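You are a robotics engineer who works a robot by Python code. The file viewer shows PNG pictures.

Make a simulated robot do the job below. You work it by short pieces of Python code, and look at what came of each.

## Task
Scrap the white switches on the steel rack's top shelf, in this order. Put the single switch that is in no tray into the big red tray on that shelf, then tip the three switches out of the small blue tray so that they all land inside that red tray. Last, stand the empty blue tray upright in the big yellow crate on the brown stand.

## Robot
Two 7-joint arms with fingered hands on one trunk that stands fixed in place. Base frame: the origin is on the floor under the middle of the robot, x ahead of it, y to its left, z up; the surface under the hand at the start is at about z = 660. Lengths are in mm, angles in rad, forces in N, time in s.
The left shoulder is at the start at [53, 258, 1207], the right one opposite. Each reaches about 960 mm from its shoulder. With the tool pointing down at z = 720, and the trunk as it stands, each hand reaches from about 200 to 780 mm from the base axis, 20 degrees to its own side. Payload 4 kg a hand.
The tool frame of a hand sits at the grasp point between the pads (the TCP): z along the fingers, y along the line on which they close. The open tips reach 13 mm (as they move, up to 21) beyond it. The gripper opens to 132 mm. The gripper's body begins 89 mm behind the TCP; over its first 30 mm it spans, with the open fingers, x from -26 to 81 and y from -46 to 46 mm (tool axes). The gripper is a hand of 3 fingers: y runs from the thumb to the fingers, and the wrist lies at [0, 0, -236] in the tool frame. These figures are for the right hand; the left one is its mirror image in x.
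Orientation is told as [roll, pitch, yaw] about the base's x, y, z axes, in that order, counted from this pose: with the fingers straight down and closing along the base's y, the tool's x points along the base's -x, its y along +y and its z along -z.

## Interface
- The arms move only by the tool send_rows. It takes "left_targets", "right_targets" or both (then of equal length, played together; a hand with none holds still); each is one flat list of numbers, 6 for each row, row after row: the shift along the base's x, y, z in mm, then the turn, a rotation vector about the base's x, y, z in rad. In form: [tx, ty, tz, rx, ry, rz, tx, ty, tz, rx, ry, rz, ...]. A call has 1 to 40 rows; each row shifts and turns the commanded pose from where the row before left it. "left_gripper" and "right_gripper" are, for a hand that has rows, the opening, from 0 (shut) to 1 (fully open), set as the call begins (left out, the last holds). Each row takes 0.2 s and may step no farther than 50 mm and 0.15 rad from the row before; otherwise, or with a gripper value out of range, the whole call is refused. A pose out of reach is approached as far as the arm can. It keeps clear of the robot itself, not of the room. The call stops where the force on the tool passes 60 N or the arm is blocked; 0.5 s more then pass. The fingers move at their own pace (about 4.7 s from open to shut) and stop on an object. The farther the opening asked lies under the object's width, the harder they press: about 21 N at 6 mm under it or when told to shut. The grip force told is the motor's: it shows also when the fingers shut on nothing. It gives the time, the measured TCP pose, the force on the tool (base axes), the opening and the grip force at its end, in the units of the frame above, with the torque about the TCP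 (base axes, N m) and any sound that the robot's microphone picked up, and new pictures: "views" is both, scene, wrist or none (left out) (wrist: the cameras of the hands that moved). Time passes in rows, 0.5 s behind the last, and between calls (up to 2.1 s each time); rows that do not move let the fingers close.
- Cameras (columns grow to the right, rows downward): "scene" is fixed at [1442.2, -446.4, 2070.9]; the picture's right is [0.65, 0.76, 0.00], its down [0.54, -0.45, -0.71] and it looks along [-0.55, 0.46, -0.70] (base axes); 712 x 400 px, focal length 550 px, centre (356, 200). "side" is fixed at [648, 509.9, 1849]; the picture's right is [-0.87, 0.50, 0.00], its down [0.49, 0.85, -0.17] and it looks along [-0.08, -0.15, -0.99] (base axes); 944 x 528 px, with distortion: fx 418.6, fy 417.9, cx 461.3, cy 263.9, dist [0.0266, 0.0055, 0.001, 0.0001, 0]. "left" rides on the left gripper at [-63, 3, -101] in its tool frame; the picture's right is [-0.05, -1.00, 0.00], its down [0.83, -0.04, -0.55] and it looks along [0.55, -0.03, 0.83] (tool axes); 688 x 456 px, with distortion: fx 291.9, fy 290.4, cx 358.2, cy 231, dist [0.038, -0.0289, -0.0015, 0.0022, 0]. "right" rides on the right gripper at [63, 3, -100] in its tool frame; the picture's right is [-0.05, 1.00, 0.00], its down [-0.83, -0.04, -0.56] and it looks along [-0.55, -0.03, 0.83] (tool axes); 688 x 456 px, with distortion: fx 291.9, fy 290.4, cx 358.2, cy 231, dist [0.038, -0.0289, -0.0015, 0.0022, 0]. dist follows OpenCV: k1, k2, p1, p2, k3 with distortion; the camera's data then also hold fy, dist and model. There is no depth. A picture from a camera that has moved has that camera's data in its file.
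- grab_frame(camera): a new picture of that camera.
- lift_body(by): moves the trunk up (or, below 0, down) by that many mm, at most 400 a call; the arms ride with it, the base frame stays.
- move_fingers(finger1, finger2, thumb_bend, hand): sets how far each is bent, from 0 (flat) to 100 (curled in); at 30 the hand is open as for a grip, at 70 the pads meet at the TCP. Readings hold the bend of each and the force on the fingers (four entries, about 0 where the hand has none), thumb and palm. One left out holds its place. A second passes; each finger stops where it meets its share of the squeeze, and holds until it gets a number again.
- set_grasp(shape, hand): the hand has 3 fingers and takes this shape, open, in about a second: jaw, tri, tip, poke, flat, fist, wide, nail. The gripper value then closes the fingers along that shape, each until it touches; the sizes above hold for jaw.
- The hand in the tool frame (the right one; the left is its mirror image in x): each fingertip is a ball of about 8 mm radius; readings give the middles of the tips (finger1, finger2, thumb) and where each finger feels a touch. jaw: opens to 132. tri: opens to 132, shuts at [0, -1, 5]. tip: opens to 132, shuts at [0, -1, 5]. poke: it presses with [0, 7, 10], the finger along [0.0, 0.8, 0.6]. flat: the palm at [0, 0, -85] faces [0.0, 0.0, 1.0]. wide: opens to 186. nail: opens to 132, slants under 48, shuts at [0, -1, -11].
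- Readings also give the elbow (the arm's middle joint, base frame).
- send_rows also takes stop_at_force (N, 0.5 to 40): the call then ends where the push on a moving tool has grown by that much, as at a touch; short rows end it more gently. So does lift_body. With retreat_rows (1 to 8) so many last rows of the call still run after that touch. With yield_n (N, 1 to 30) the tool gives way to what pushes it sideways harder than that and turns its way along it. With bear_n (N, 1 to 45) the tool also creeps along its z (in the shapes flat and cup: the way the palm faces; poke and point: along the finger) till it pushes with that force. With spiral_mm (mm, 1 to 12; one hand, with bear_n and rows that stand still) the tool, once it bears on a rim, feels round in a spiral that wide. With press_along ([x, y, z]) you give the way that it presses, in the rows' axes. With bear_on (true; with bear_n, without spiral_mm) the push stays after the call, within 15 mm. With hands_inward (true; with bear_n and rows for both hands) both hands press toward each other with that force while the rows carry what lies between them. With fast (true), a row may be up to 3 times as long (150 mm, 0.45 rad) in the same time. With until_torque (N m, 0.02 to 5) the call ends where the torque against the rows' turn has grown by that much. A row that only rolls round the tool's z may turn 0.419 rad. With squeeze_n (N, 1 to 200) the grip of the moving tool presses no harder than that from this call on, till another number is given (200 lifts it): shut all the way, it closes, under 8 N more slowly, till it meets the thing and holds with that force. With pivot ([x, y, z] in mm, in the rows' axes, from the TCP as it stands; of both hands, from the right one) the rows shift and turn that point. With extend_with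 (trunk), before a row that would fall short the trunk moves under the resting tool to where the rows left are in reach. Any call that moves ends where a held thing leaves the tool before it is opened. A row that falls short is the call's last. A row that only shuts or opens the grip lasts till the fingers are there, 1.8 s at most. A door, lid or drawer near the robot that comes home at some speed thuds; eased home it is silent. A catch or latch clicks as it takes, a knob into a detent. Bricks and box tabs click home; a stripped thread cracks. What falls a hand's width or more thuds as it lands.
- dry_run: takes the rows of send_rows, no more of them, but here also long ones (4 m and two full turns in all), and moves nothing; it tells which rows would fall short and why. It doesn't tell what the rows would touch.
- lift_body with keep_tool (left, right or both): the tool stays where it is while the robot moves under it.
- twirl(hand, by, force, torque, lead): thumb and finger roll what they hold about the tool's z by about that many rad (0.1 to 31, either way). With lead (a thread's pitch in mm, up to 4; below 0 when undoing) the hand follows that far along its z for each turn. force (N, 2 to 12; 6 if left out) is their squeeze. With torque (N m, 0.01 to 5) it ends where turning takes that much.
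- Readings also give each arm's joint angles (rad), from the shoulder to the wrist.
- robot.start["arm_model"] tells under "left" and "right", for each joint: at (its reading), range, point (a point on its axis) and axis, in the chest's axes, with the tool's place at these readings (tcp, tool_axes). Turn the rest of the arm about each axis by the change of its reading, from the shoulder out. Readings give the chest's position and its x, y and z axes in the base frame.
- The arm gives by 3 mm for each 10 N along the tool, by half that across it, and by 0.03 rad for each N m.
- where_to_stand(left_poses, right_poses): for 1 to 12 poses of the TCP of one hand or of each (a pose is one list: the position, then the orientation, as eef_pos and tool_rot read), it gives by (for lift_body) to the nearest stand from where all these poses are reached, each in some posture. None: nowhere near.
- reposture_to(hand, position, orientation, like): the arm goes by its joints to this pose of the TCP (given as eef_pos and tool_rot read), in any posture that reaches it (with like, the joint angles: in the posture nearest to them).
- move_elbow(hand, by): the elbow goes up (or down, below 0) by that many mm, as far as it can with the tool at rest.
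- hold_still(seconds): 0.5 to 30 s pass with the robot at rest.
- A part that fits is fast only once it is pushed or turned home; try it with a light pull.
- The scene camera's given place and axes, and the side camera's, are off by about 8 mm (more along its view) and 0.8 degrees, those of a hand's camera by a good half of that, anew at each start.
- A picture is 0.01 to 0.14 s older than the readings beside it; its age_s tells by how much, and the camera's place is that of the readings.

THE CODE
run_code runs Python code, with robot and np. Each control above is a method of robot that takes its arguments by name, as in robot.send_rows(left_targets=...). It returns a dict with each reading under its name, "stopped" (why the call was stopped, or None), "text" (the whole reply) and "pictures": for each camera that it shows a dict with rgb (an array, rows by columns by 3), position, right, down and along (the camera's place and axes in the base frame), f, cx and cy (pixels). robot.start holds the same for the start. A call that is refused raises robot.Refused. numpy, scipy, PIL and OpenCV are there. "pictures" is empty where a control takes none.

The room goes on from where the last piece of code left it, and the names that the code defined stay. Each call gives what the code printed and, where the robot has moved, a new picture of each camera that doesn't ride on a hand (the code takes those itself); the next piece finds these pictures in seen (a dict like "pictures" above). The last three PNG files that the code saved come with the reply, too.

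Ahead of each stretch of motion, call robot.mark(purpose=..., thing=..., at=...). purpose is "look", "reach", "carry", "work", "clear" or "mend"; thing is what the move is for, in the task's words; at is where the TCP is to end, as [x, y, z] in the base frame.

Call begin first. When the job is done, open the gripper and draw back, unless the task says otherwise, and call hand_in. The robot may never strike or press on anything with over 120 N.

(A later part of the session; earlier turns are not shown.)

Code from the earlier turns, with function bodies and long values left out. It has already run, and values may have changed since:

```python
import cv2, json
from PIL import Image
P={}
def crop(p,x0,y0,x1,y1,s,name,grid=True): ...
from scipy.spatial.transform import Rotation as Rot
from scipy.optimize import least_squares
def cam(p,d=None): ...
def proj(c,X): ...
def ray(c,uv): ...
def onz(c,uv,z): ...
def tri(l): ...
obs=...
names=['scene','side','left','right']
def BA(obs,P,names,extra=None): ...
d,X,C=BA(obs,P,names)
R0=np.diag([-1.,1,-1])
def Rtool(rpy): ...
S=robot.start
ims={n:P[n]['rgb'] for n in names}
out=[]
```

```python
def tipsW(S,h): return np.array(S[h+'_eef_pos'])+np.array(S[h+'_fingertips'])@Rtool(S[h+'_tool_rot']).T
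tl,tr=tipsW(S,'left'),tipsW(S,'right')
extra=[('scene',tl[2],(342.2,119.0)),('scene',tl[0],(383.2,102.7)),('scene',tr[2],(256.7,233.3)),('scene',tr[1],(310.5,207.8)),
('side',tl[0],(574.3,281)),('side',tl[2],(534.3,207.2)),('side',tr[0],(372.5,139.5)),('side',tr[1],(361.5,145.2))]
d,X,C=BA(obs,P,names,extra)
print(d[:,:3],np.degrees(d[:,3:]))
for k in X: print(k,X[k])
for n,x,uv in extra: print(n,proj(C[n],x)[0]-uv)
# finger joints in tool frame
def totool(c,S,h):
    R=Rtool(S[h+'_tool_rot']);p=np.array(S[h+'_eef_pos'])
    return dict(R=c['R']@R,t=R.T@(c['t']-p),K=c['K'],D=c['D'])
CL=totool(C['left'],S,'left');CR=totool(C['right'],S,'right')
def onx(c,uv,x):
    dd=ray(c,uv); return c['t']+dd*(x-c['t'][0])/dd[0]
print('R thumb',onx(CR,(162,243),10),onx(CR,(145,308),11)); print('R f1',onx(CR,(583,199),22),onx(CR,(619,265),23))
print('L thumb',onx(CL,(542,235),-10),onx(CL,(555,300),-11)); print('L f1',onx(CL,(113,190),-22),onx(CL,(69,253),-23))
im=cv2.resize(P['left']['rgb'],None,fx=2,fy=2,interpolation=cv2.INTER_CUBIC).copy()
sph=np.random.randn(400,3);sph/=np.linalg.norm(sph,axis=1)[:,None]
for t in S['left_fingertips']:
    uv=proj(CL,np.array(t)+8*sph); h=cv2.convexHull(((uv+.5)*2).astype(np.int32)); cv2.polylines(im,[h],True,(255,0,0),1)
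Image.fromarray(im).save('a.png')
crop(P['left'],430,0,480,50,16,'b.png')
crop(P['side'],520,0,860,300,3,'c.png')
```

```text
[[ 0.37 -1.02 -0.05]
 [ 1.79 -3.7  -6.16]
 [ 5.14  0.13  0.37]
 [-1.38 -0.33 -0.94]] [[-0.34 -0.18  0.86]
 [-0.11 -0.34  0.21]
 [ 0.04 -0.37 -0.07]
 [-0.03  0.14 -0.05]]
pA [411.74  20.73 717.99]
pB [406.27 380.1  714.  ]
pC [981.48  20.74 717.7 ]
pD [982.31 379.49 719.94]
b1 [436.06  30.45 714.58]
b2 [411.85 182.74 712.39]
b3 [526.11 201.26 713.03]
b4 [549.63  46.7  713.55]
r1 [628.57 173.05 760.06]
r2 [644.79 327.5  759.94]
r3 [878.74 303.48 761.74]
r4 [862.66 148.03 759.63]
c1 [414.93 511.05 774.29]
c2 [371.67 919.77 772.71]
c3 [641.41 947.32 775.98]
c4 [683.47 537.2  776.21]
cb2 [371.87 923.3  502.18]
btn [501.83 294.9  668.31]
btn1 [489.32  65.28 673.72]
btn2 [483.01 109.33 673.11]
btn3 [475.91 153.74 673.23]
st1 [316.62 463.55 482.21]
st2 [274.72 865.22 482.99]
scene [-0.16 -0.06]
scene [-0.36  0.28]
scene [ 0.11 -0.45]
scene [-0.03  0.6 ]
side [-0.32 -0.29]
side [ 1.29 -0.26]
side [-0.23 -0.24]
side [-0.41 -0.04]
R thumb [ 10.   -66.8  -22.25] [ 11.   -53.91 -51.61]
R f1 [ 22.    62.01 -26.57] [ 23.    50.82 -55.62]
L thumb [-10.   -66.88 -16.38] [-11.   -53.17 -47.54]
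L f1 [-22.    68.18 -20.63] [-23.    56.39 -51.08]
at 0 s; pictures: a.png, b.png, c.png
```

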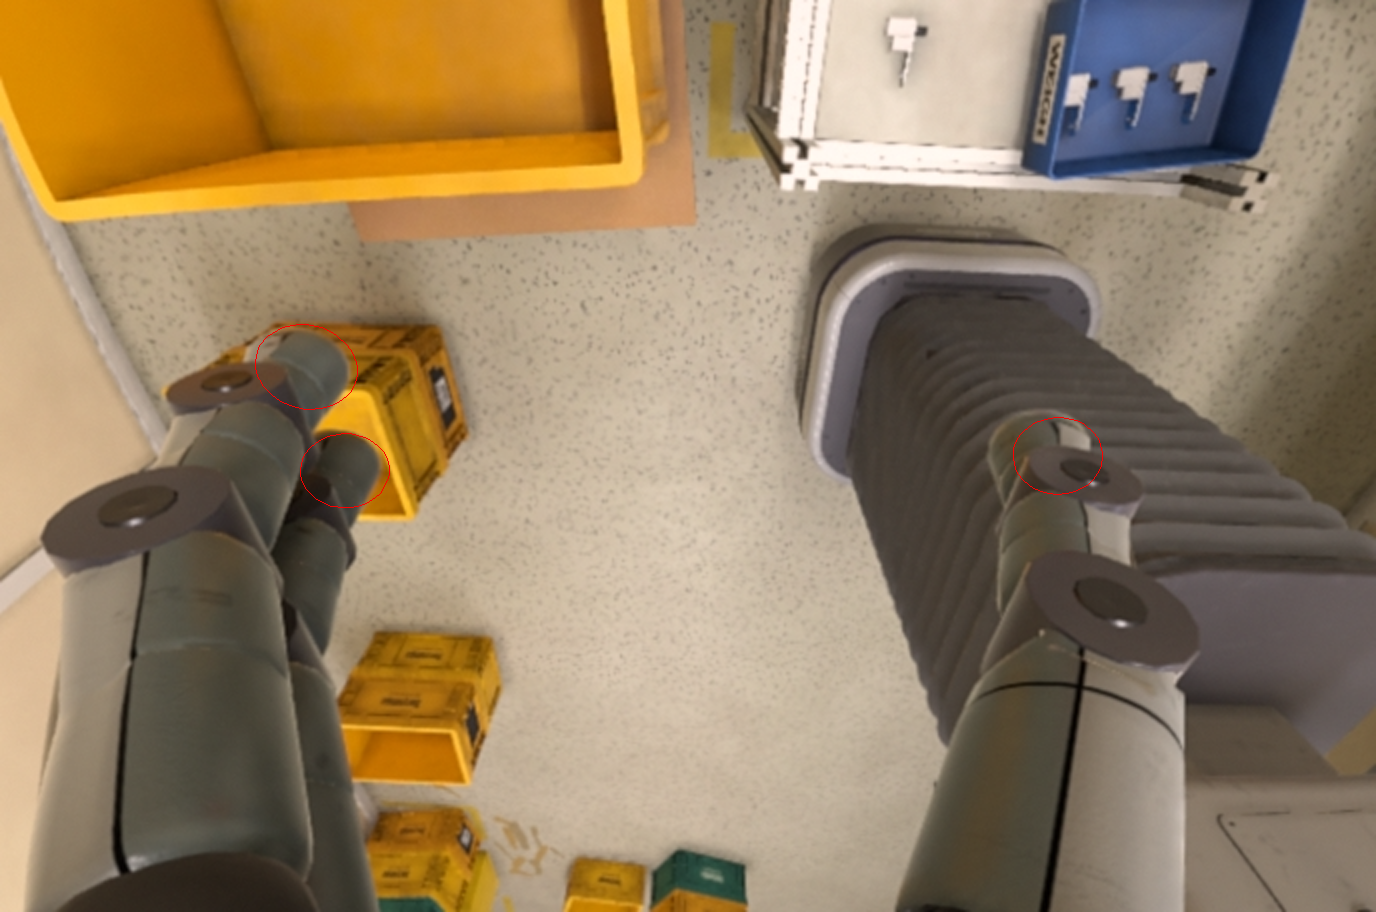

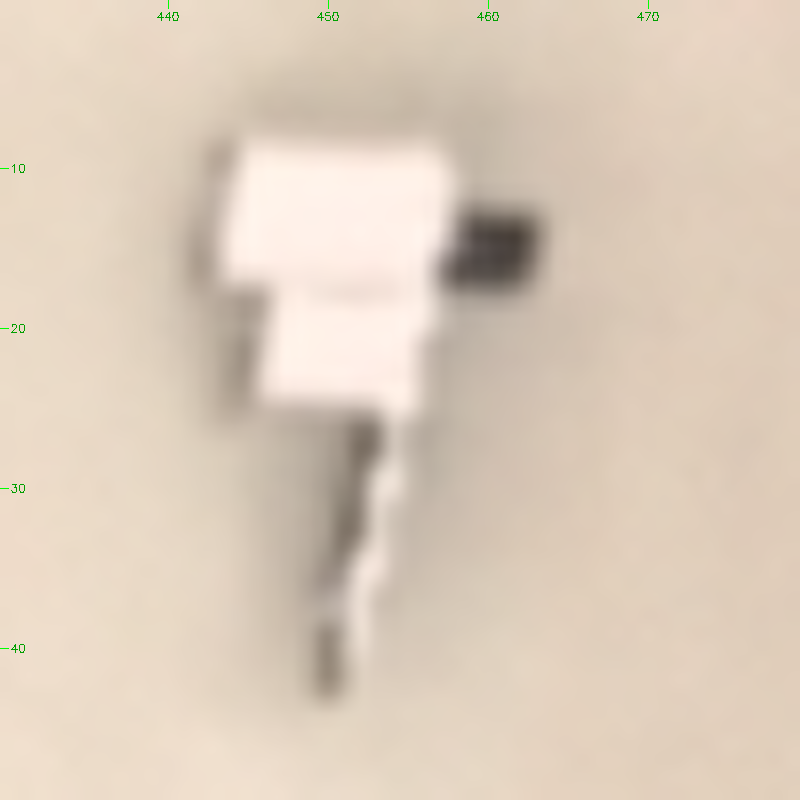

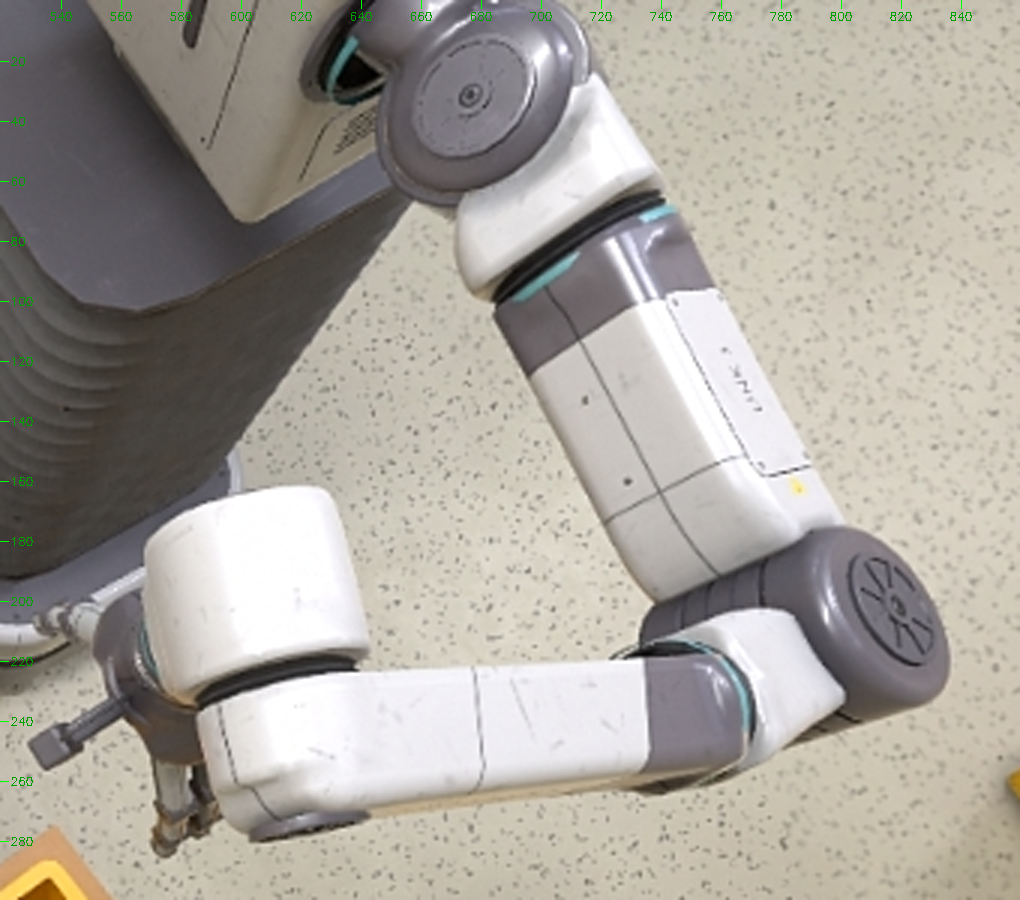

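```python
for uv in [(444.3,8.3),(457.5,8.6),(443,17.2),(445.6,24.5),(455.6,25),(451.5,42)]:
    print(uv,onz(C['left'],uv,675))
from scipy.interpolate import PchipInterpolator, CubicSpline
from scipy.spatial.transform import RotationSpline
def Rz(a): return Rot.from_euler('z',a,degrees=True).as_matrix()
def Ry(a): return Rot.from_euler('y',a,degrees=True).as_matrix()
def rpy(R): return Rot.from_matrix(R@R0.T).as_euler('xyz')
last=dict(S)
def pose(r=None):
    r=r or last
    return np.array(r['left_eef_pos'],float),Rtool(r['left_tool_rot'])
def resample(ps,Rs,v=40,w=0.125,ramp=2.5):
    ps=np.array(ps);Rr=Rot.from_matrix(np.array(Rs))
    ds=np.maximum(np.linalg.norm(np.diff(ps,axis=0),axis=1)/v,(Rr[1:]*Rr[:-1].inv()).magnitude()/w)+1e-9
    s=np.r_[0,np.cumsum(ds)]
    n=1
    while True:
        k=np.arange(n)+.5; sp=np.minimum(1,np.minimum(k,n-k)/ramp)
        if sp.sum()>=s[-1]: break
        n+=1
    u=np.clip(np.r_[0,np.cumsum(sp)]/sp.sum()*s[-1],0,s[-1])
    from scipy.spatial.transform import Slerp
    return np.array([np.interp(u,s,ps[:,i]) for i in range(3)]).T,Slerp(s,Rr)(u).as_matrix()
def path(wps,start=None,**k):
    w=[start or pose()]+list(wps)
    ps=np.array([a for a,b in w],float);Rr=Rot.from_matrix(np.array([b for a,b in w]))
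    t=np.r_[0,np.cumsum(np.maximum(np.linalg.norm(np.diff(ps,axis=0),axis=1)/40,(Rr[1:]*Rr[:-1].inv()).magnitude()/.125)+1e-6)]
    u=np.linspace(0,t[-1],300)
    from scipy.spatial.transform import Slerp
    return resample(PchipInterpolator(t,ps)(u),Slerp(t,Rr)(u).as_matrix(),**k)
def rows(pt):
    ps,Rs=pt;Rr=Rot.from_matrix(Rs)
    return np.hstack([np.diff(ps,axis=0),(Rr[1:]*Rr[:-1].inv()).as_rotvec()])
def show(r):
    print('stopped',r['stopped'])
    print('\n'.join(l for l in r['text'].split('\n') if not l.startswith('right_')))
def send(rw,**k):
    global last
    r=robot.send_rows(left_targets=[float(x) for x in np.ravel(rw)],**k); last=r; show(r); return r
AM=S['arm_model']['left']
def fk(q,st=None):
    st=st or last
    Rc=np.array(st['chest axes']).T;pc=np.array(st['chest position'])
    R=np.eye(3);t=np.zeros(3);pts=[];axs=[]
    for i in range(7):
        a=np.array(AM['axis'][i]);a=a/np.linalg.norm(a);p=np.array(AM['point'][i])
        pts.append(pc+Rc@(R@p+t));axs.append(Rc@R@a)
        Ri=Rot.from_rotvec(a*(q[i]-AM['at'][i])).as_matrix()
        t=t+R@(p-Ri@p);R=R@Ri
    return pc+Rc@(R@np.array(AM['tcp'])+t),Rc@R@np.array(AM['tool_axes']).T,np.array(pts),np.array(axs)
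print(fk(AM['at']))
pt=path([((496,310,760),Rz(-90)@R0)])
rw=rows(pt);print(len(rw))
r=robot.dry_run(left_targets=rw.ravel().tolist());print(r)
```

```text
(444.3, 8.3) [508.26 322.77 675.  ]
(457.5, 8.6) [508.9  303.18 675.  ]
(443, 17.2) [497.6  322.36 675.  ]
(445.6, 24.5) [488.93 316.47 675.  ]
(455.6, 25) [489.06 301.17 675.  ]
(451.5, 42) [467.34 302.27 675.  ]
(array([ 402.97,  449.36, 1127.29]), array([[-1.,  0.,  0.],
       [ 0.,  1.,  0.],
       [-0.,  0., -1.]]), array([[  52.78,  184.68, 1206.64],
       [  52.83,  258.28, 1206.57],
       [  57.81,  359.87, 1201.76],
       [  98.01,  596.35, 1203.97],
       [ 209.15,  589.12, 1256.79],
       [ 402.44,  449.07, 1363.63],
       [ 402.59,  449.15, 1308.63]]), array([[-0.  , -1.  ,  0.  ],
       [ 0.7 , -0.  ,  0.72],
       [-0.05, -1.  ,  0.05],
       [ 0.42, -0.06, -0.9 ],
       [-0.85,  0.31, -0.42],
       [ 0.34,  0.94,  0.  ],
       [-0.  , -0.  ,  1.  ]]))
15
{'stopped': None, 'text': 'every row is in reach\nleft fingertips at the last pose, as now bent (base frame): [[569.0, 298.0, 756.0], [569.0, 322.0, 756.0], [420.0, 310.0, 757.0]]', 'every row is in reach': '', 'left fingertips at the last pose, as now bent (base frame)': [[569.0, 298.0, 756.0], [569.0, 322.0, 756.0], [420.0, 310.0, 757.0]], 'pictures': {}}
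at 0 s; pictures: scene, side
```

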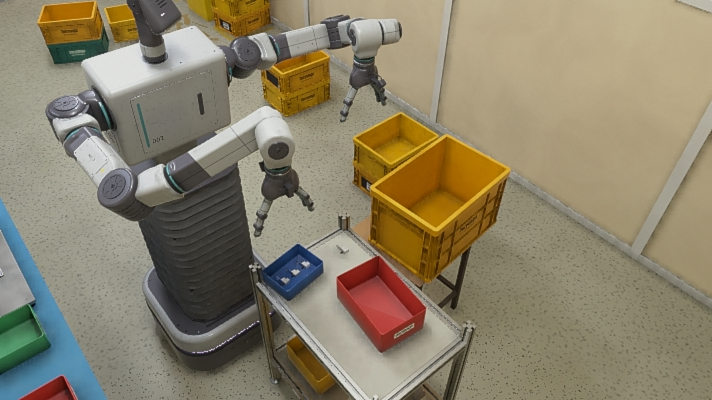

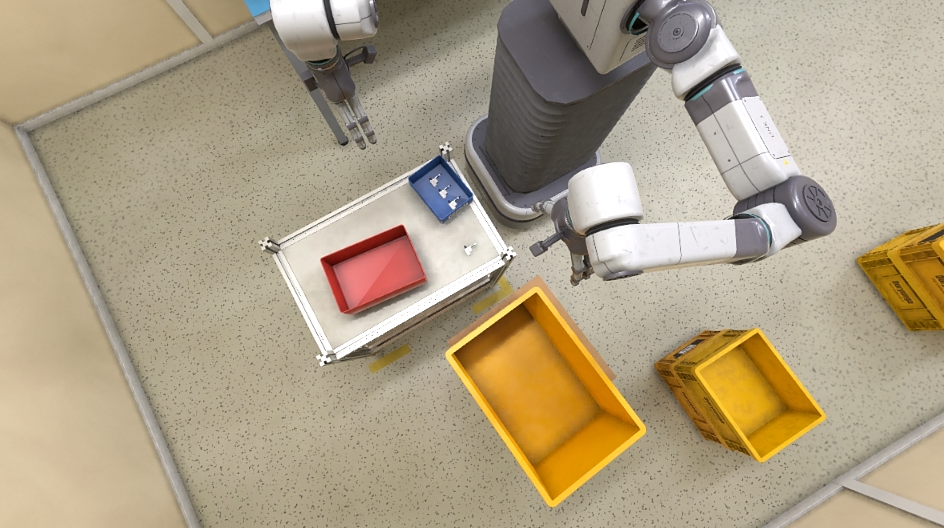

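```python
robot.mark(purpose='reach',thing='the single white switch that is in no tray',at=[499,312,675])
pt=path([((470,350,930),Rz(-50)@R0),((499,312,735),Rz(-87)@R0)])
r=send(rows(pt),left_gripper=0.38,views='both')
cmd=(pt[0][-1],pt[1][-1])
V1=r
Image.fromarray(cv2.resize(r['pictures']['left']['rgb'],None,fx=2,fy=2,interpolation=cv2.INTER_CUBIC)).save('a.png')
```

```text
stopped None
clock: 4.1
left_eef_pos: [497.3, 311.4, 736.0]
left_tool_rot: [-0.001, -0.004, -1.515]
left_ft_force: [-0.3, -0.3, 0.4]
left_wrist_torque: [-0.05, 0.01, 0.0]
left_opening: 51.0
left_grasp_force: 0.0
left_shape: jaw
left_bend: [55.0, 55.0, 54.0]
left_finger forces: [0.1, 0.0, 0.1, 0.1, 0.0, 0.0]
left_fingertips: [[-12.6, 33.2, 4.2], [11.8, 33.4, 4.4], [-0.2, -35.3, 4.3]]
left_joint angles: [0.721, 0.956, -0.864, 1.621, -2.086, 1.438, -2.581]
left_elbow: [189.8, 524.1, 1039.3]
left joints allow a turn about the tool's z of: [0.349, -6.109]
trunk travel left (down, up): [-239.0, 223.0]
chest position: [17.6, 2.4, 1210.6]
chest axes: [[0.9912, -0.0002, -0.1324], [0.0, 1.0, -0.0016], [0.1324, 0.0016, 0.9912]]
at 4 s; pictures: scene, side, a.png
```

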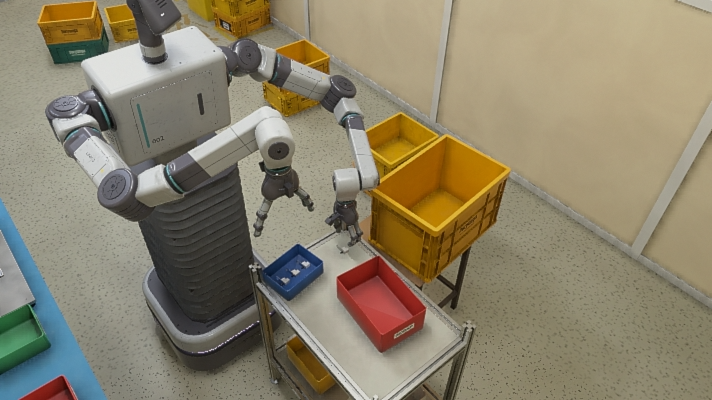

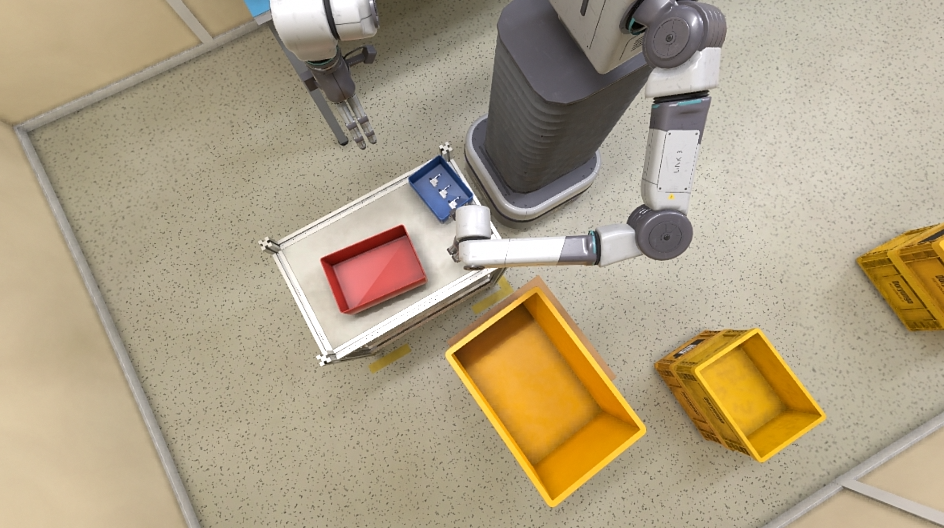

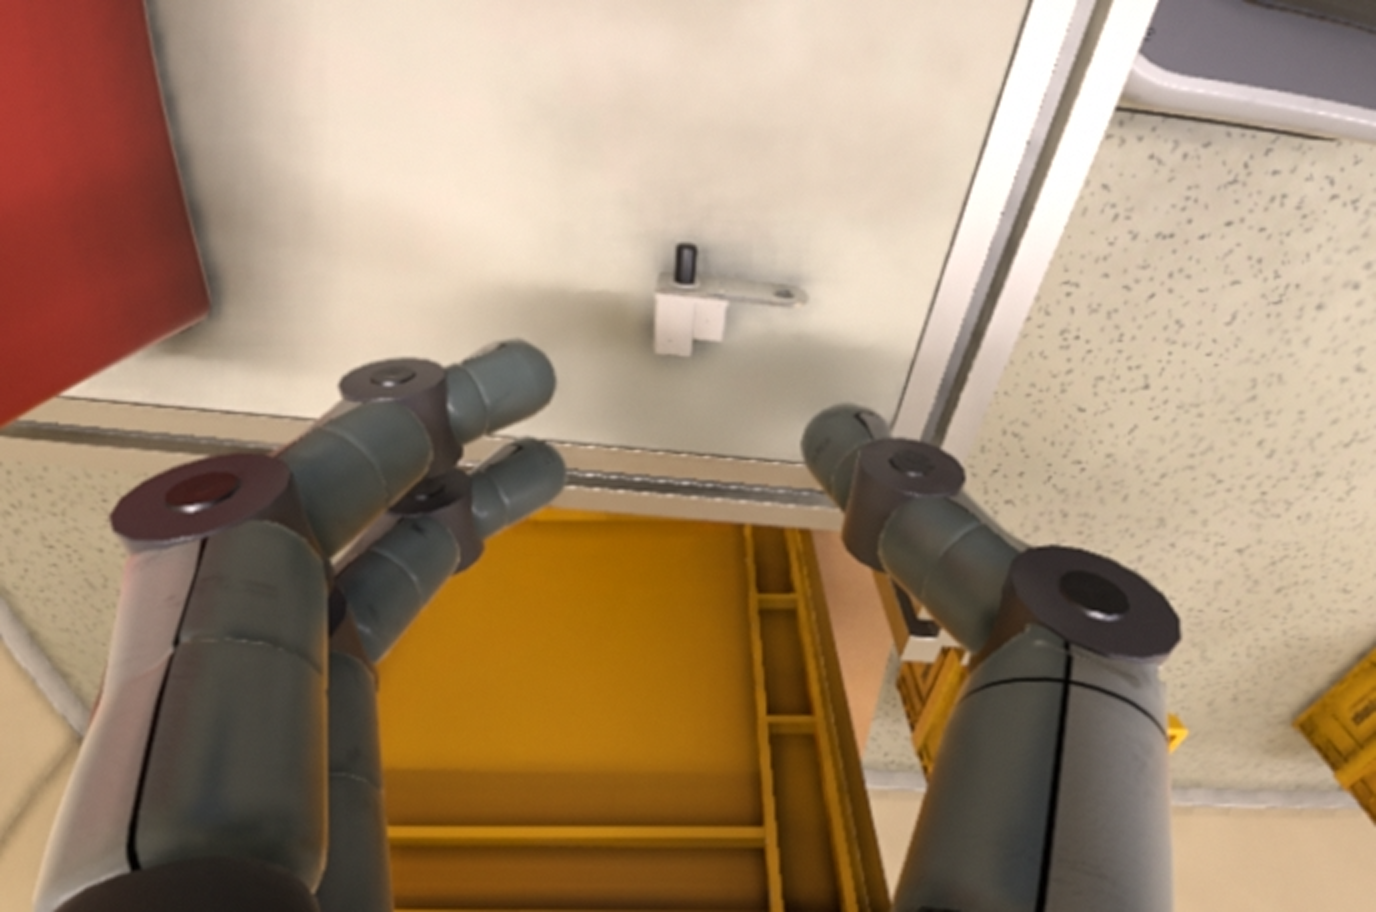

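```python
g=robot.grab_frame(camera='left');P1=g['pictures']['left']
print({k:v for k,v in P1.items() if k!='rgb'}); print(g['text'])
crop(P1,315,110,415,190,12,'a.png')
crop(P1,400,230,520,370,7,'b.png')
dl=d[2]
C1=cam(P1,dl)
im=cv2.resize(P1['rgb'],None,fx=4,fy=4,interpolation=cv2.INTER_CUBIC).copy()
for t in last['left_fingertips']:
    uv=proj(CL,np.array(t)+8*sph); h=cv2.convexHull(((uv+.5)*4).astype(np.int32)); cv2.polylines(im,[h],True,(255,0,0),1)
Image.fromarray(im[500:1200,700:2000]).save('c.png')
```

```text
{'position': array([504.8, 250.8, 836.2]), 'right': array([-0.99, -0.11,  0.  ]), 'down': array([-0.09,  0.83,  0.55]), 'along': array([-0.06,  0.55, -0.83]), 'f': 291.9, 'cx': 358.2, 'cy': 231.0, 'fy': 290.4, 'dist': array([ 0.04, -0.03, -0.  ,  0.  ,  0.  ]), 'model': 'radial', 'age_s': 0.024}
taken
at 4 s; pictures: a.png, b.png, c.png
```

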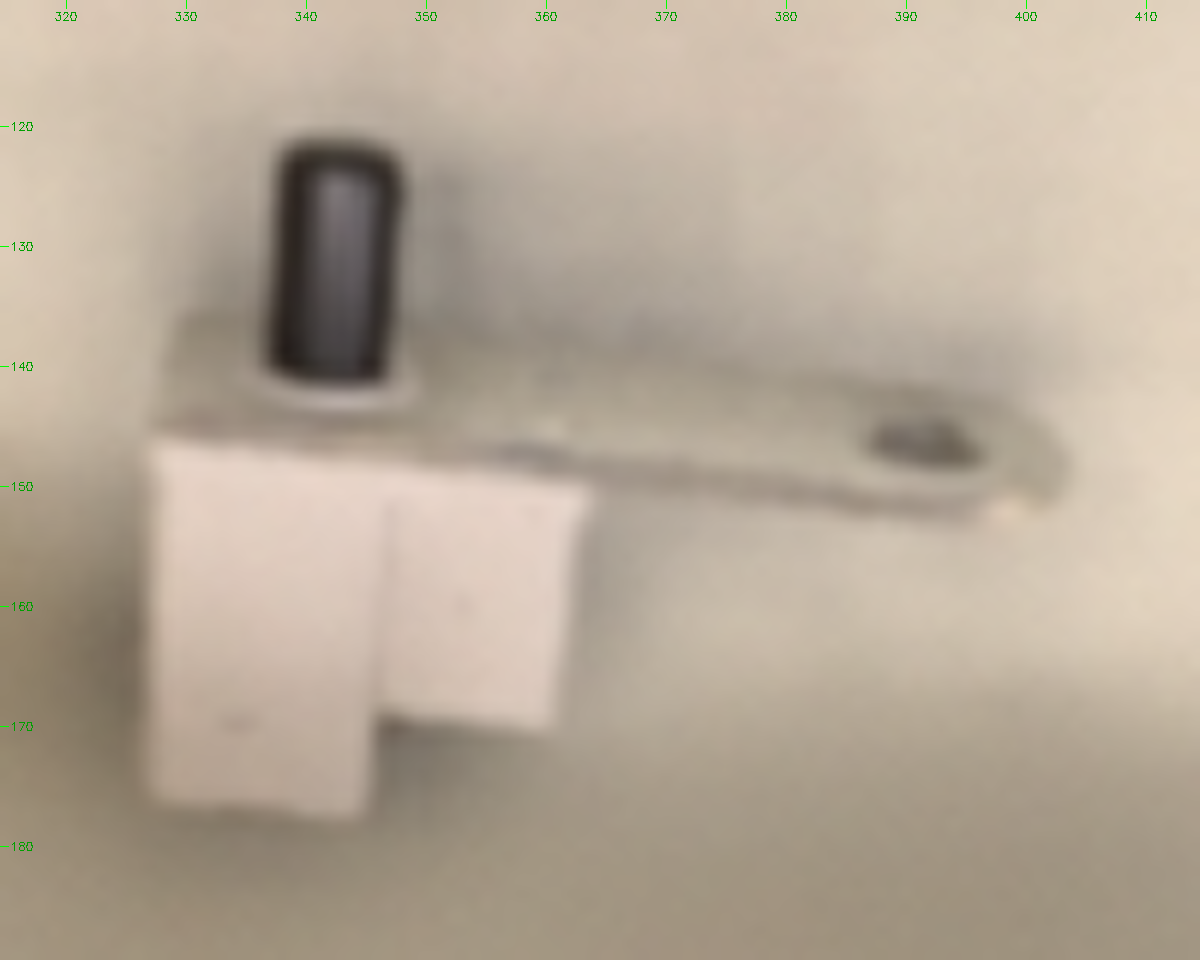

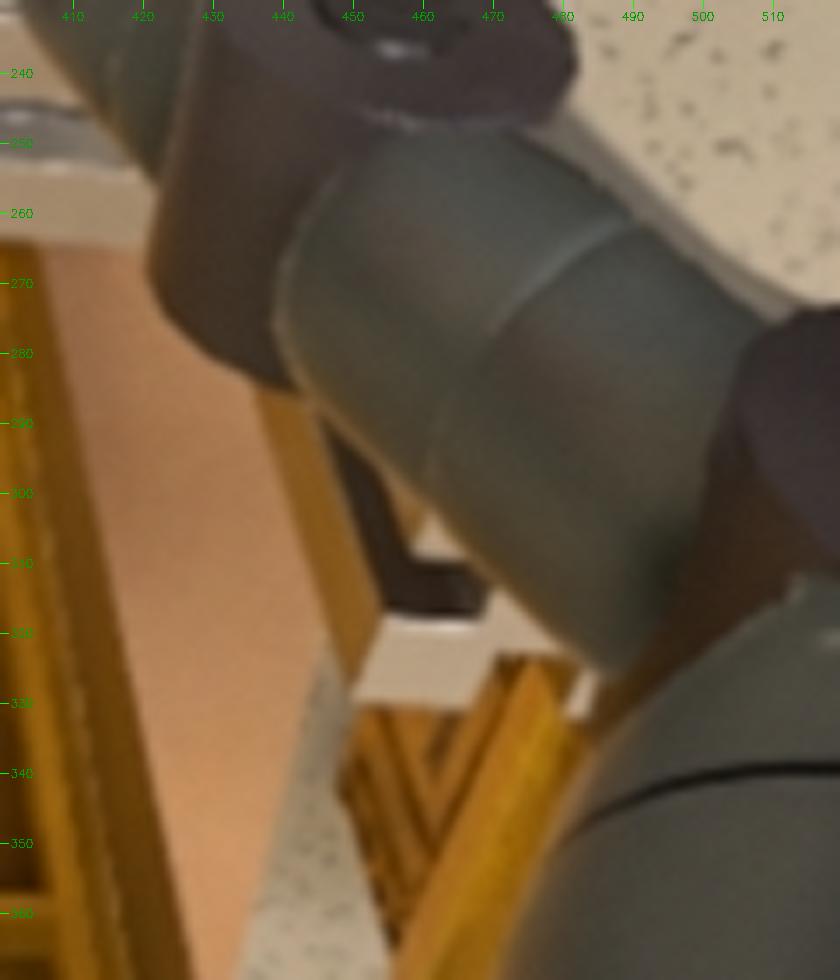

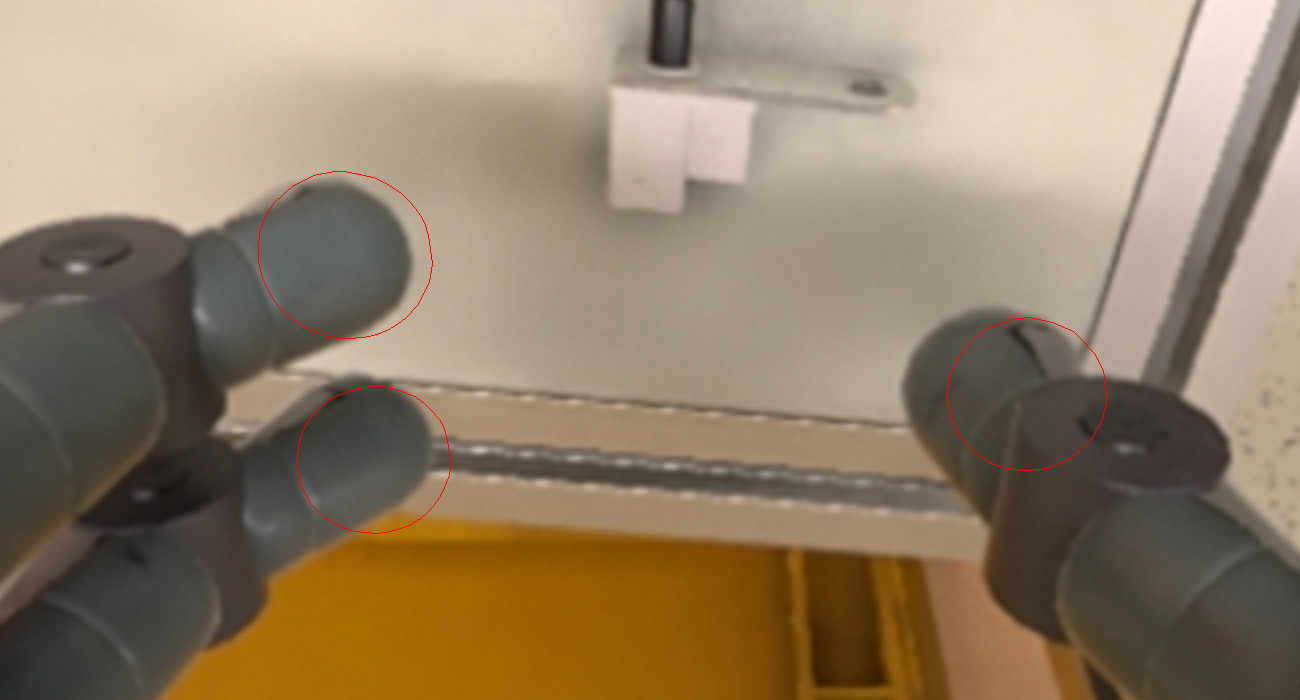

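```python
P['left1']=P1
obs['s1']=dict(left=(444.3,8.3),left1=(326.5,176.3))
obs['s2']=dict(left=(457.5,8.6),left1=(327.3,146))
obs['s3']=dict(left=(443,17.2),left1=(345,177.7))
obs['s4']=dict(left=(445.6,24.5),left1=(360.5,170.5))
obs['btn']['left1']=(342.5,131)
obs['pBc']=dict(left=(390.8,79),left1=(450,330),side=(507.8,259.4))
t1=tipsW(V1,'left')
extra2=extra+[('left1',t1[0],(257.8,189)),('left1',t1[1],(265,236)),('left1',t1[2],(422.3,222.5)),
('left',tl[0],(150.5,184.5)),('left',tl[1],(169,232)),('left',tl[2],(519.5,225.5)),
('right',tr[0],(548,191)),('right',tr[1],(532,239)),('right',tr[2],(187,234))]
def base(n): return n.rstrip('0123456789')
def BA2(obs,P,extra):
    keys=list(obs)
    X0=np.array([tri([(cam(P[c]),uv) for c,uv in obs[k].items()]) for k in keys])
    def cams(d): return {n:cam(P[n],d[names.index(base(n))]) for n in P}
    def res(v):
        d=v[:24].reshape(-1,6); X=v[24:].reshape(-1,3); C=cams(d); r=[]
        for i,n in enumerate(names):
            s=1 if n in('scene','side') else .6
            r+=list(d[i,:3]/(np.array([5,5,8])*s))+list(d[i,3:]/(0.009*s))
        for k,x in zip(keys,X):
            for n,uv in obs[k].items(): r+=list((proj(C[n],x)[0]-uv)/0.7)
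        for n,x,uv in extra: r+=list((proj(C[n],x)[0]-uv)/(1.0 if n in('scene','side') else 2))
        Xd=dict(zip(keys,X))
        for grp in (['pA','pB','pC','pD'],['b1','b2','b3','b4'],['r1','r2','r3','r4'],['c1','c2','c3','c4'],['s1','s2','s3','s4']):
            z=np.array([Xd[k][2] for k in grp]); r+=list((z-z.mean())/0.7)
        return np.array(r)
    s=least_squares(res,np.r_[np.zeros(24),X0.ravel()],loss='soft_l1',f_scale=1.5,x_scale='jac')
    d=s.x[:24].reshape(-1,6)
    return d,dict(zip(keys,s.x[24:].reshape(-1,3))),cams(d)
d,X,C=BA2(obs,P,extra2)
print(d[:,:3],np.degrees(d[:,3:]))
for k in X: print(k,X[k],{n:np.round(proj(C[n],X[k])[0]-uv,1).tolist() for n,uv in obs[k].items()})
for n,x,uv in extra2: print(n,proj(C[n],x)[0]-uv)
zt=X['s1'][2]
for uv in [(326.5,176.3),(327.3,146),(345,177.7),(360.5,170.5),(363,150),(396,153.5)]: print(uv,onz(C['left1'],uv,zt))
for z in (658,660,662,664,666): print(z,onz(C['left1'],(329.5,135.5),z),onz(C['left1'],(104.5,158),z))
```

```text
[[ 0.5   1.38  0.32]
 [ 0.5  -2.91 -6.18]
 [ 8.12 -1.28 -1.61]
 [-0.21 -3.64 -2.65]] [[-0.45 -0.17  0.81]
 [-0.17 -0.45  0.22]
 [ 0.34 -0.13  0.03]
 [ 0.2   0.25 -0.12]]
pA [411.01  20.85 718.37] {'side': [-0.8, 0.2], 'scene': [0.5, 0.3], 'left': [-0.0, 0.6]}
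pB [406.53 379.79 718.24] {'side': [1.0, -0.5], 'scene': [-0.1, -0.4], 'left': [0.0, -0.6]}
pC [980.22  20.93 718.32] {'side': [-0.1, -0.1], 'right': [0.1, -0.0]}
pD [981.24 379.78 718.38] {'side': [0.2, 0.0], 'scene': [0.0, 0.2]}
b1 [435.25  30.34 714.5 ] {'side': [0.3, -0.2], 'scene': [-0.4, 0.1], 'left': [-0.2, -0.3]}
b2 [411.43 183.02 714.37] {'side': [0.1, -0.1], 'scene': [-0.1, -0.2], 'left': [-0.0, -0.1]}
b3 [525.29 201.46 714.37] {'side': [0.1, -0.6], 'scene': [0.6, 0.1]}
b4 [548.16  47.34 714.36] {'side': [0.0, -0.2], 'scene': [0.0, -0.1], 'right': [0.1, 0.1]}
r1 [627.13 173.58 760.08] {'side': [0.3, 0.2], 'scene': [-0.4, -0.1], 'right': [-0.0, 0.2]}
r2 [643.57 327.81 760.08] {'side': [-0.3, 0.2], 'scene': [-0.1, -0.1], 'right': [0.0, -0.1]}
r3 [877.7  303.74 760.15] {'side': [0.2, -0.1], 'scene': [0.1, 0.3]}
r4 [861.51 148.3  760.03] {'side': [0.2, 0.1], 'scene': [0.3, -0.4], 'right': [-0.4, 0.2]}
c1 [414.92 510.28 776.21] {'side': [-0.5, 0.2], 'scene': [-0.3, -0.1], 'left': [-0.1, 0.2]}
c2 [372.03 918.71 776.2 ] {'side': [-0.2, 0.0], 'scene': [0.1, 0.1], 'left': [-0.1, 0.2]}
c3 [640.57 947.37 776.23] {'side': [0.1, -0.2], 'scene': [0.3, 0.0]}
c4 [682.57 537.36 776.23] {'side': [-0.0, 0.1], 'scene': [-0.1, 0.0]}
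cb2 [371.03 923.03 505.55] {'side': [0.0, 0.4], 'scene': [0.1, -0.6], 'left': [0.4, -0.1]}
btn [500.59 294.18 668.07] {'side': [0.1, -0.0], 'scene': [0.0, 0.4], 'left': [0.2, 0.5], 'left1': [-0.2, 0.1]}
btn1 [488.31  65.63 674.3 ] {'side': [-0.2, 0.2], 'scene': [-0.1, -0.0], 'left': [0.0, 0.1]}
btn2 [482.07 109.61 673.91] {'side': [-0.2, 0.0], 'scene': [-0.1, -0.1], 'left': [-0.0, 0.0]}
btn3 [475.04 153.94 674.26] {'side': [-0.3, 0.2], 'scene': [0.0, -0.1], 'left': [0.0, 0.1]}
st1 [315.07 463.85 483.71] {'side': [0.1, -0.0], 'left': [0.0, -0.0]}
st2 [274.51 863.82 489.71] {'side': [0.0, -0.0], 'left': [0.0, -0.0]}
s1 [507.88 321.   671.54] {'left': [0.2, -0.1], 'left1': [0.0, 0.1]}
s2 [508.35 302.26 671.78] {'left': [-0.4, 0.0], 'left1': [-0.0, -0.1]}
s3 [496.77 320.65 671.58] {'left': [0.1, 0.3], 'left1': [-0.1, 0.1]}
s4 [487.97 314.96 671.66] {'left': [-0.0, 0.3], 'left1': [-0.1, -0.0]}
pBc [422.22 395.64 718.87] {'left': [-0.2, -4.6], 'left1': [0.6, -0.1], 'side': [0.1, 0.5]}
scene [-0.14  0.18]
scene [-0.35  0.52]
scene [ 0.19 -0.31]
scene [0.05 0.73]
side [-0.47 -0.28]
side [ 1.17 -0.21]
side [-0.34 -0.25]
side [-0.53 -0.05]
left1 [-2.06 -4.92]
left1 [-1.48 -1.24]
left1 [ 1.85 -3.68]
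left [0.89 1.39]
left [1.53 4.15]
left [-0.04  4.11]
right [ 0.73 -1.19]
right [-0.19  1.  ]
right [-0.08 -0.95]
(326.5, 176.3) [507.91 320.94 671.54]
(327.3, 146) [508.35 302.42 671.54]
(345, 177.7) [496.71 320.62 671.54]
(360.5, 170.5) [487.88 315.01 671.54]
(363, 150) [487.89 302.51 671.54]
(396, 153.5) [468.72 302.52 671.54]
658 [508.28 300.37 658.  ] [647.79 330.17 658.  ]
660 [508.15 299.78 660.  ] [646.1  329.25 660.  ]
662 [508.02 299.2  662.  ] [644.41 328.33 662.  ]
664 [507.9  298.61 664.  ] [642.73 327.41 664.  ]
666 [507.77 298.02 666.  ] [641.04 326.49 666.  ]
at 4 s; pictures: none, as the robot has not moved
```

```python
pt=path([((498.3,312.5,688),Rz(-89)@R0)],v=25,ramp=1.5)
r=send(rows(pt),views='wrist')
V2=r
P2=robot.grab_frame(camera='left')['pictures']['left']
crop(P2,220,120,480,300,5,'a.png')
C2=cam(P2,d[2])
for k in ['s1','s2','s3','s4']: print(k,proj(C2,X[k]))
```

```text
stopped None
clock: 5.2
left_eef_pos: [499.5, 312.7, 688.1]
left_tool_rot: [-0.002, 0.001, -1.553]
left_ft_force: [0.7, 0.3, -0.2]
left_wrist_torque: [-0.01, -0.04, 0.01]
left_opening: 51.0
left_grasp_force: 0.1
left_shape: jaw
left_bend: [55.0, 55.0, 54.0]
left_finger forces: [0.1, 0.1, 0.1, 0.1, 0.0, 0.0]
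left_fingertips: [[-12.6, 33.2, 4.2], [11.8, 33.4, 4.4], [-0.2, -35.3, 4.3]]
left_joint angles: [0.698, 0.902, -0.904, 1.52, -2.126, 1.356, -2.648]
left_elbow: [194.8, 508.6, 1026.8]
left joints allow a turn about the tool's z of: [0.349, -6.109]
trunk travel left (down, up): [-239.0, 223.0]
chest position: [17.7, 2.5, 1210.6]
chest axes: [[0.9912, -0.0002, -0.1325], [0.0, 1.0, -0.0016], [0.1325, 0.0016, 0.9912]]
s1 [[321.21 219.22]]
s2 [[320.07 183.11]]
s3 [[344.71 220.02]]
s4 [[364.22 210.88]]
at 5 s; pictures: scene, side, a.png
```

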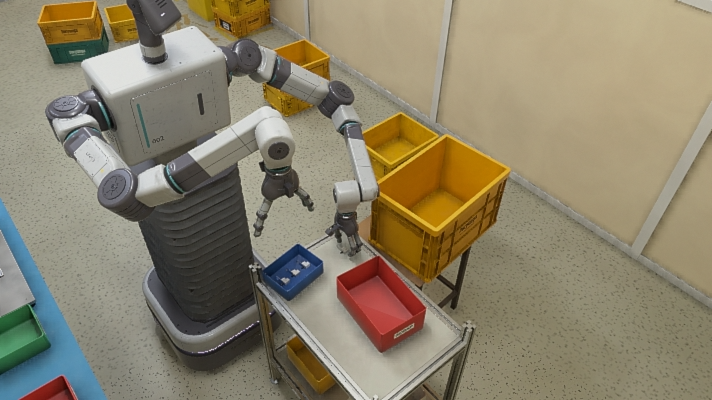

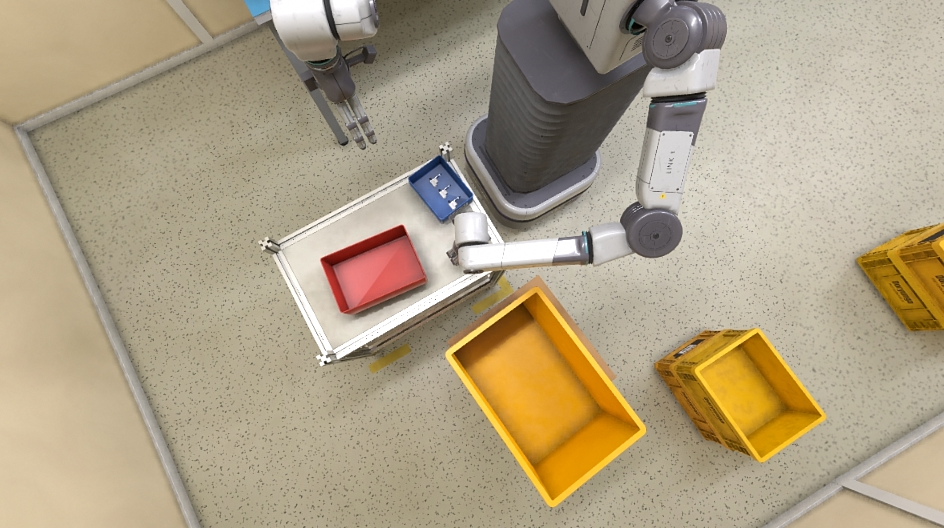

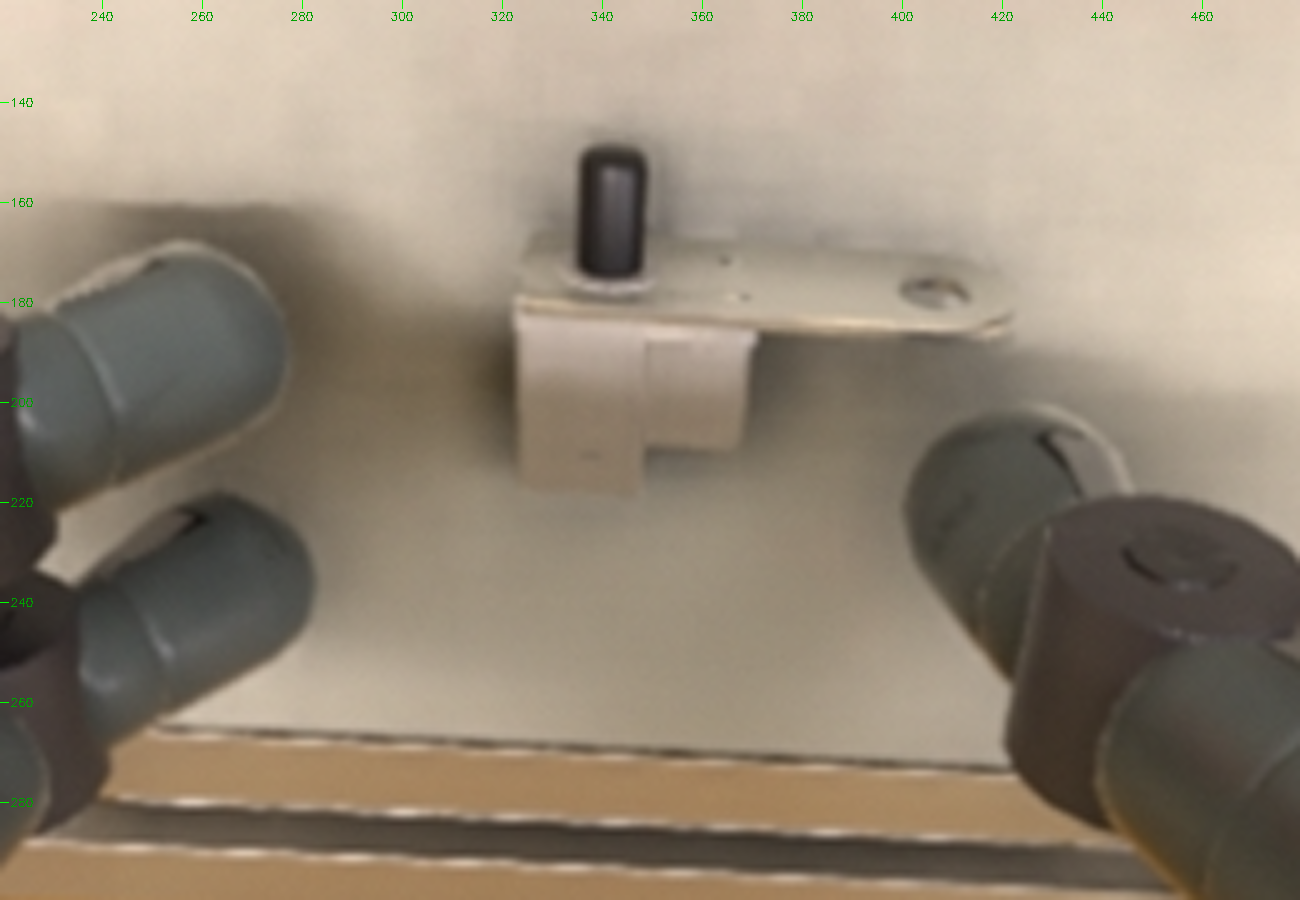

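```python
rw=[[-1.2,-.3,-4,0,0,0],[-.8,-.2,-4,0,0,0],[0,0,-3,0,0,0]]+[[0,0,-1.5,0,0,0]]*6
r=send(rw,stop_at_force=2.5,views='wrist')
crop(r['pictures']['left'],220,120,480,300,5,'a.png')
```

```text
stopped stopped in row 7 (left hand): the force on the tool changed by as much as was asked; the commanded pose now lies on the row's line, as far along as the tool got
clock: 7.0
left_eef_pos: [496.3, 310.8, 673.4]
left_tool_rot: [-0.002, 0.001, -1.553]
left_ft_force: [0.2, 0.5, -0.8]
left_wrist_torque: [-0.03, 0.03, -0.04]
left_opening: 51.0
left_grasp_force: 0.2
left_shape: jaw
left_bend: [55.0, 55.0, 54.0]
left_finger forces: [0.0, 0.0, 0.1, 0.0, 0.0, 0.0]
left_fingertips: [[-12.6, 33.2, 4.2], [11.8, 33.4, 4.4], [-0.2, -35.3, 4.3]]
left_joint angles: [0.668, 0.888, -0.892, 1.506, -2.149, 1.339, -2.653]
left_elbow: [187.9, 507.0, 1016.3]
left joints allow a turn about the tool's z of: [0.349, -6.109]
trunk travel left (down, up): [-238.0, 223.0]
chest position: [17.8, 2.4, 1210.3]
chest axes: [[0.9911, -0.0002, -0.1328], [0.0, 1.0, -0.0016], [0.1328, 0.0016, 0.9911]]
stopped in row 7 (left hand): the force on the tool changed by as much as was asked; the commanded pose now lies on the row's line, as far along as the tool got
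at 7 s; pictures: scene, side, a.png
```

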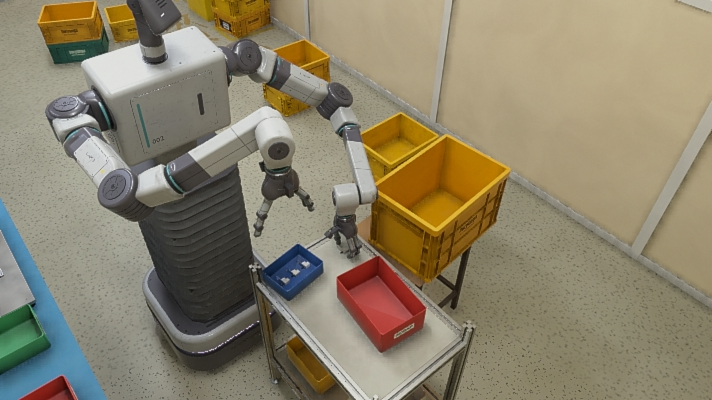

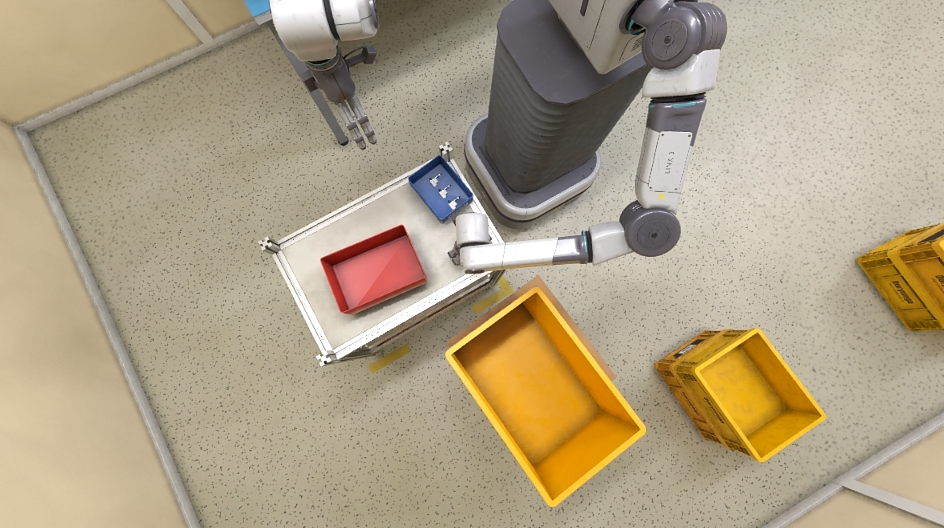

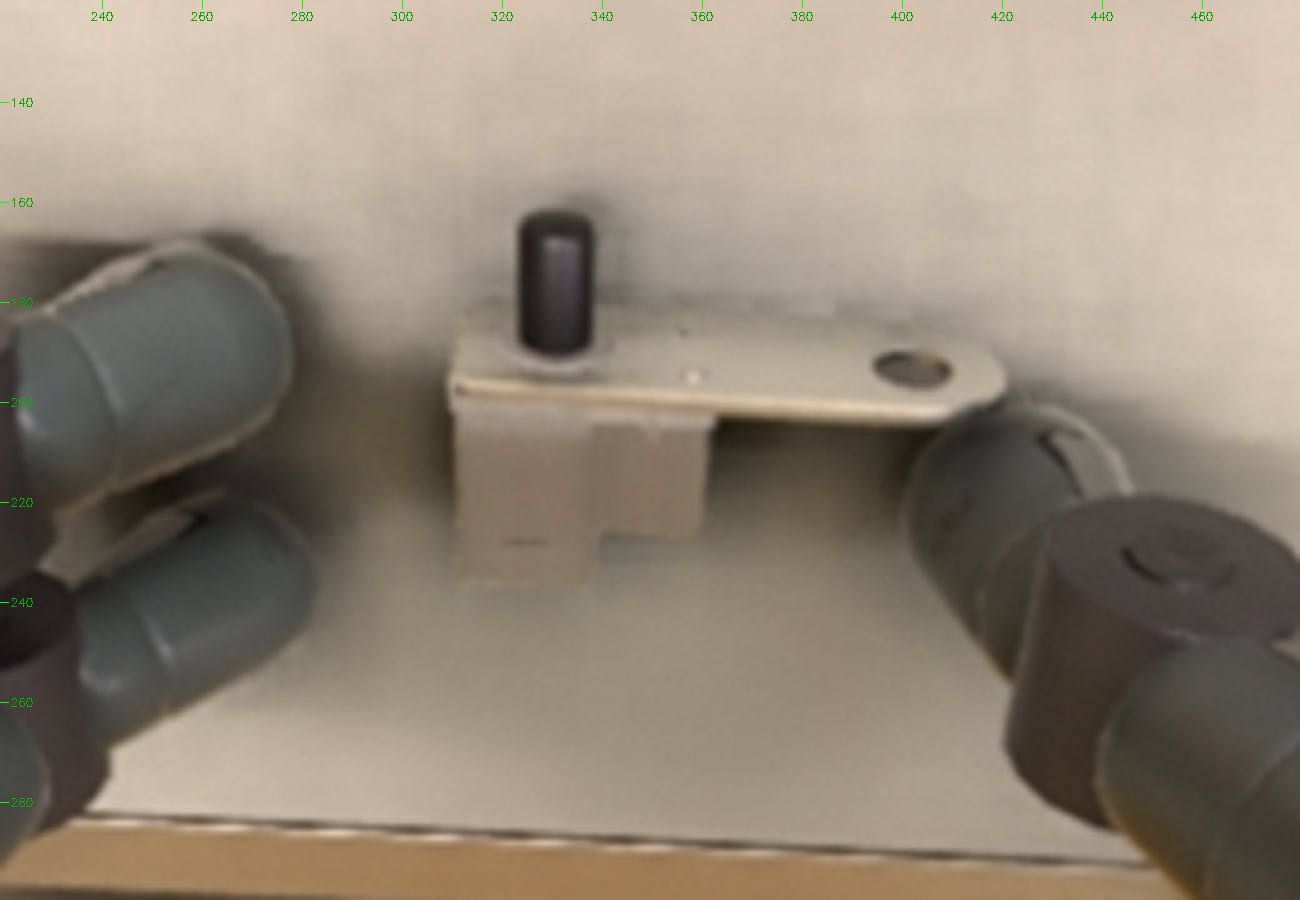

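```python
C3=cam(r['pictures']['left'],d[2])
for uv in [(311,236),(310.5,199.5),(359.5,227)]: print(onz(C3,uv,671))
r=send([[1.2,.8,0,0,0,0]]+[[0]*6]*7,left_gripper=0.0,squeeze_n=8,views='wrist')
crop(r['pictures']['left'],220,120,480,300,5,'a.png')
```

```text
[507.82 320.89 671.  ]
[507.68 302.78 671.  ]
[487.04 314.64 671.  ]
stopped None
clock: 9.1
left_eef_pos: [498.8, 312.1, 674.6]
left_tool_rot: [-0.001, 0.001, -1.553]
left_ft_force: [0.3, 1.2, 0.5]
left_mean force: [-0.1, 0.23, 0.19]
left_wrist_torque: [0.02, -0.02, 0.01]
left_opening: 14.3
left_grasp_force: 0.1
left_shape: jaw
left_bend: [63.0, 68.0, 65.0]
left_finger forces: [0.6, 0.1, 0.0, 0.0, 0.3, 0.0]
left_fingertips: [[-12.0, 18.5, 4.7], [12.1, 11.0, 5.3], [0.0, -17.3, 3.6]]
left_touch: [[-12.8, 18.0, 14.0], -, -]
left_joint angles: [0.672, 0.887, -0.89, 1.499, -2.147, 1.339, -2.66]
left_elbow: [191.3, 505.8, 1014.5]
left joints allow a turn about the tool's z of: [0.349, -6.109]
trunk travel left (down, up): [-238.0, 223.0]
chest position: [17.7, 2.4, 1210.3]
chest axes: [[0.9912, -0.0002, -0.1326], [0.0, 1.0, -0.0016], [0.1326, 0.0016, 0.9912]]
at 9 s; pictures: scene, side, a.png
```

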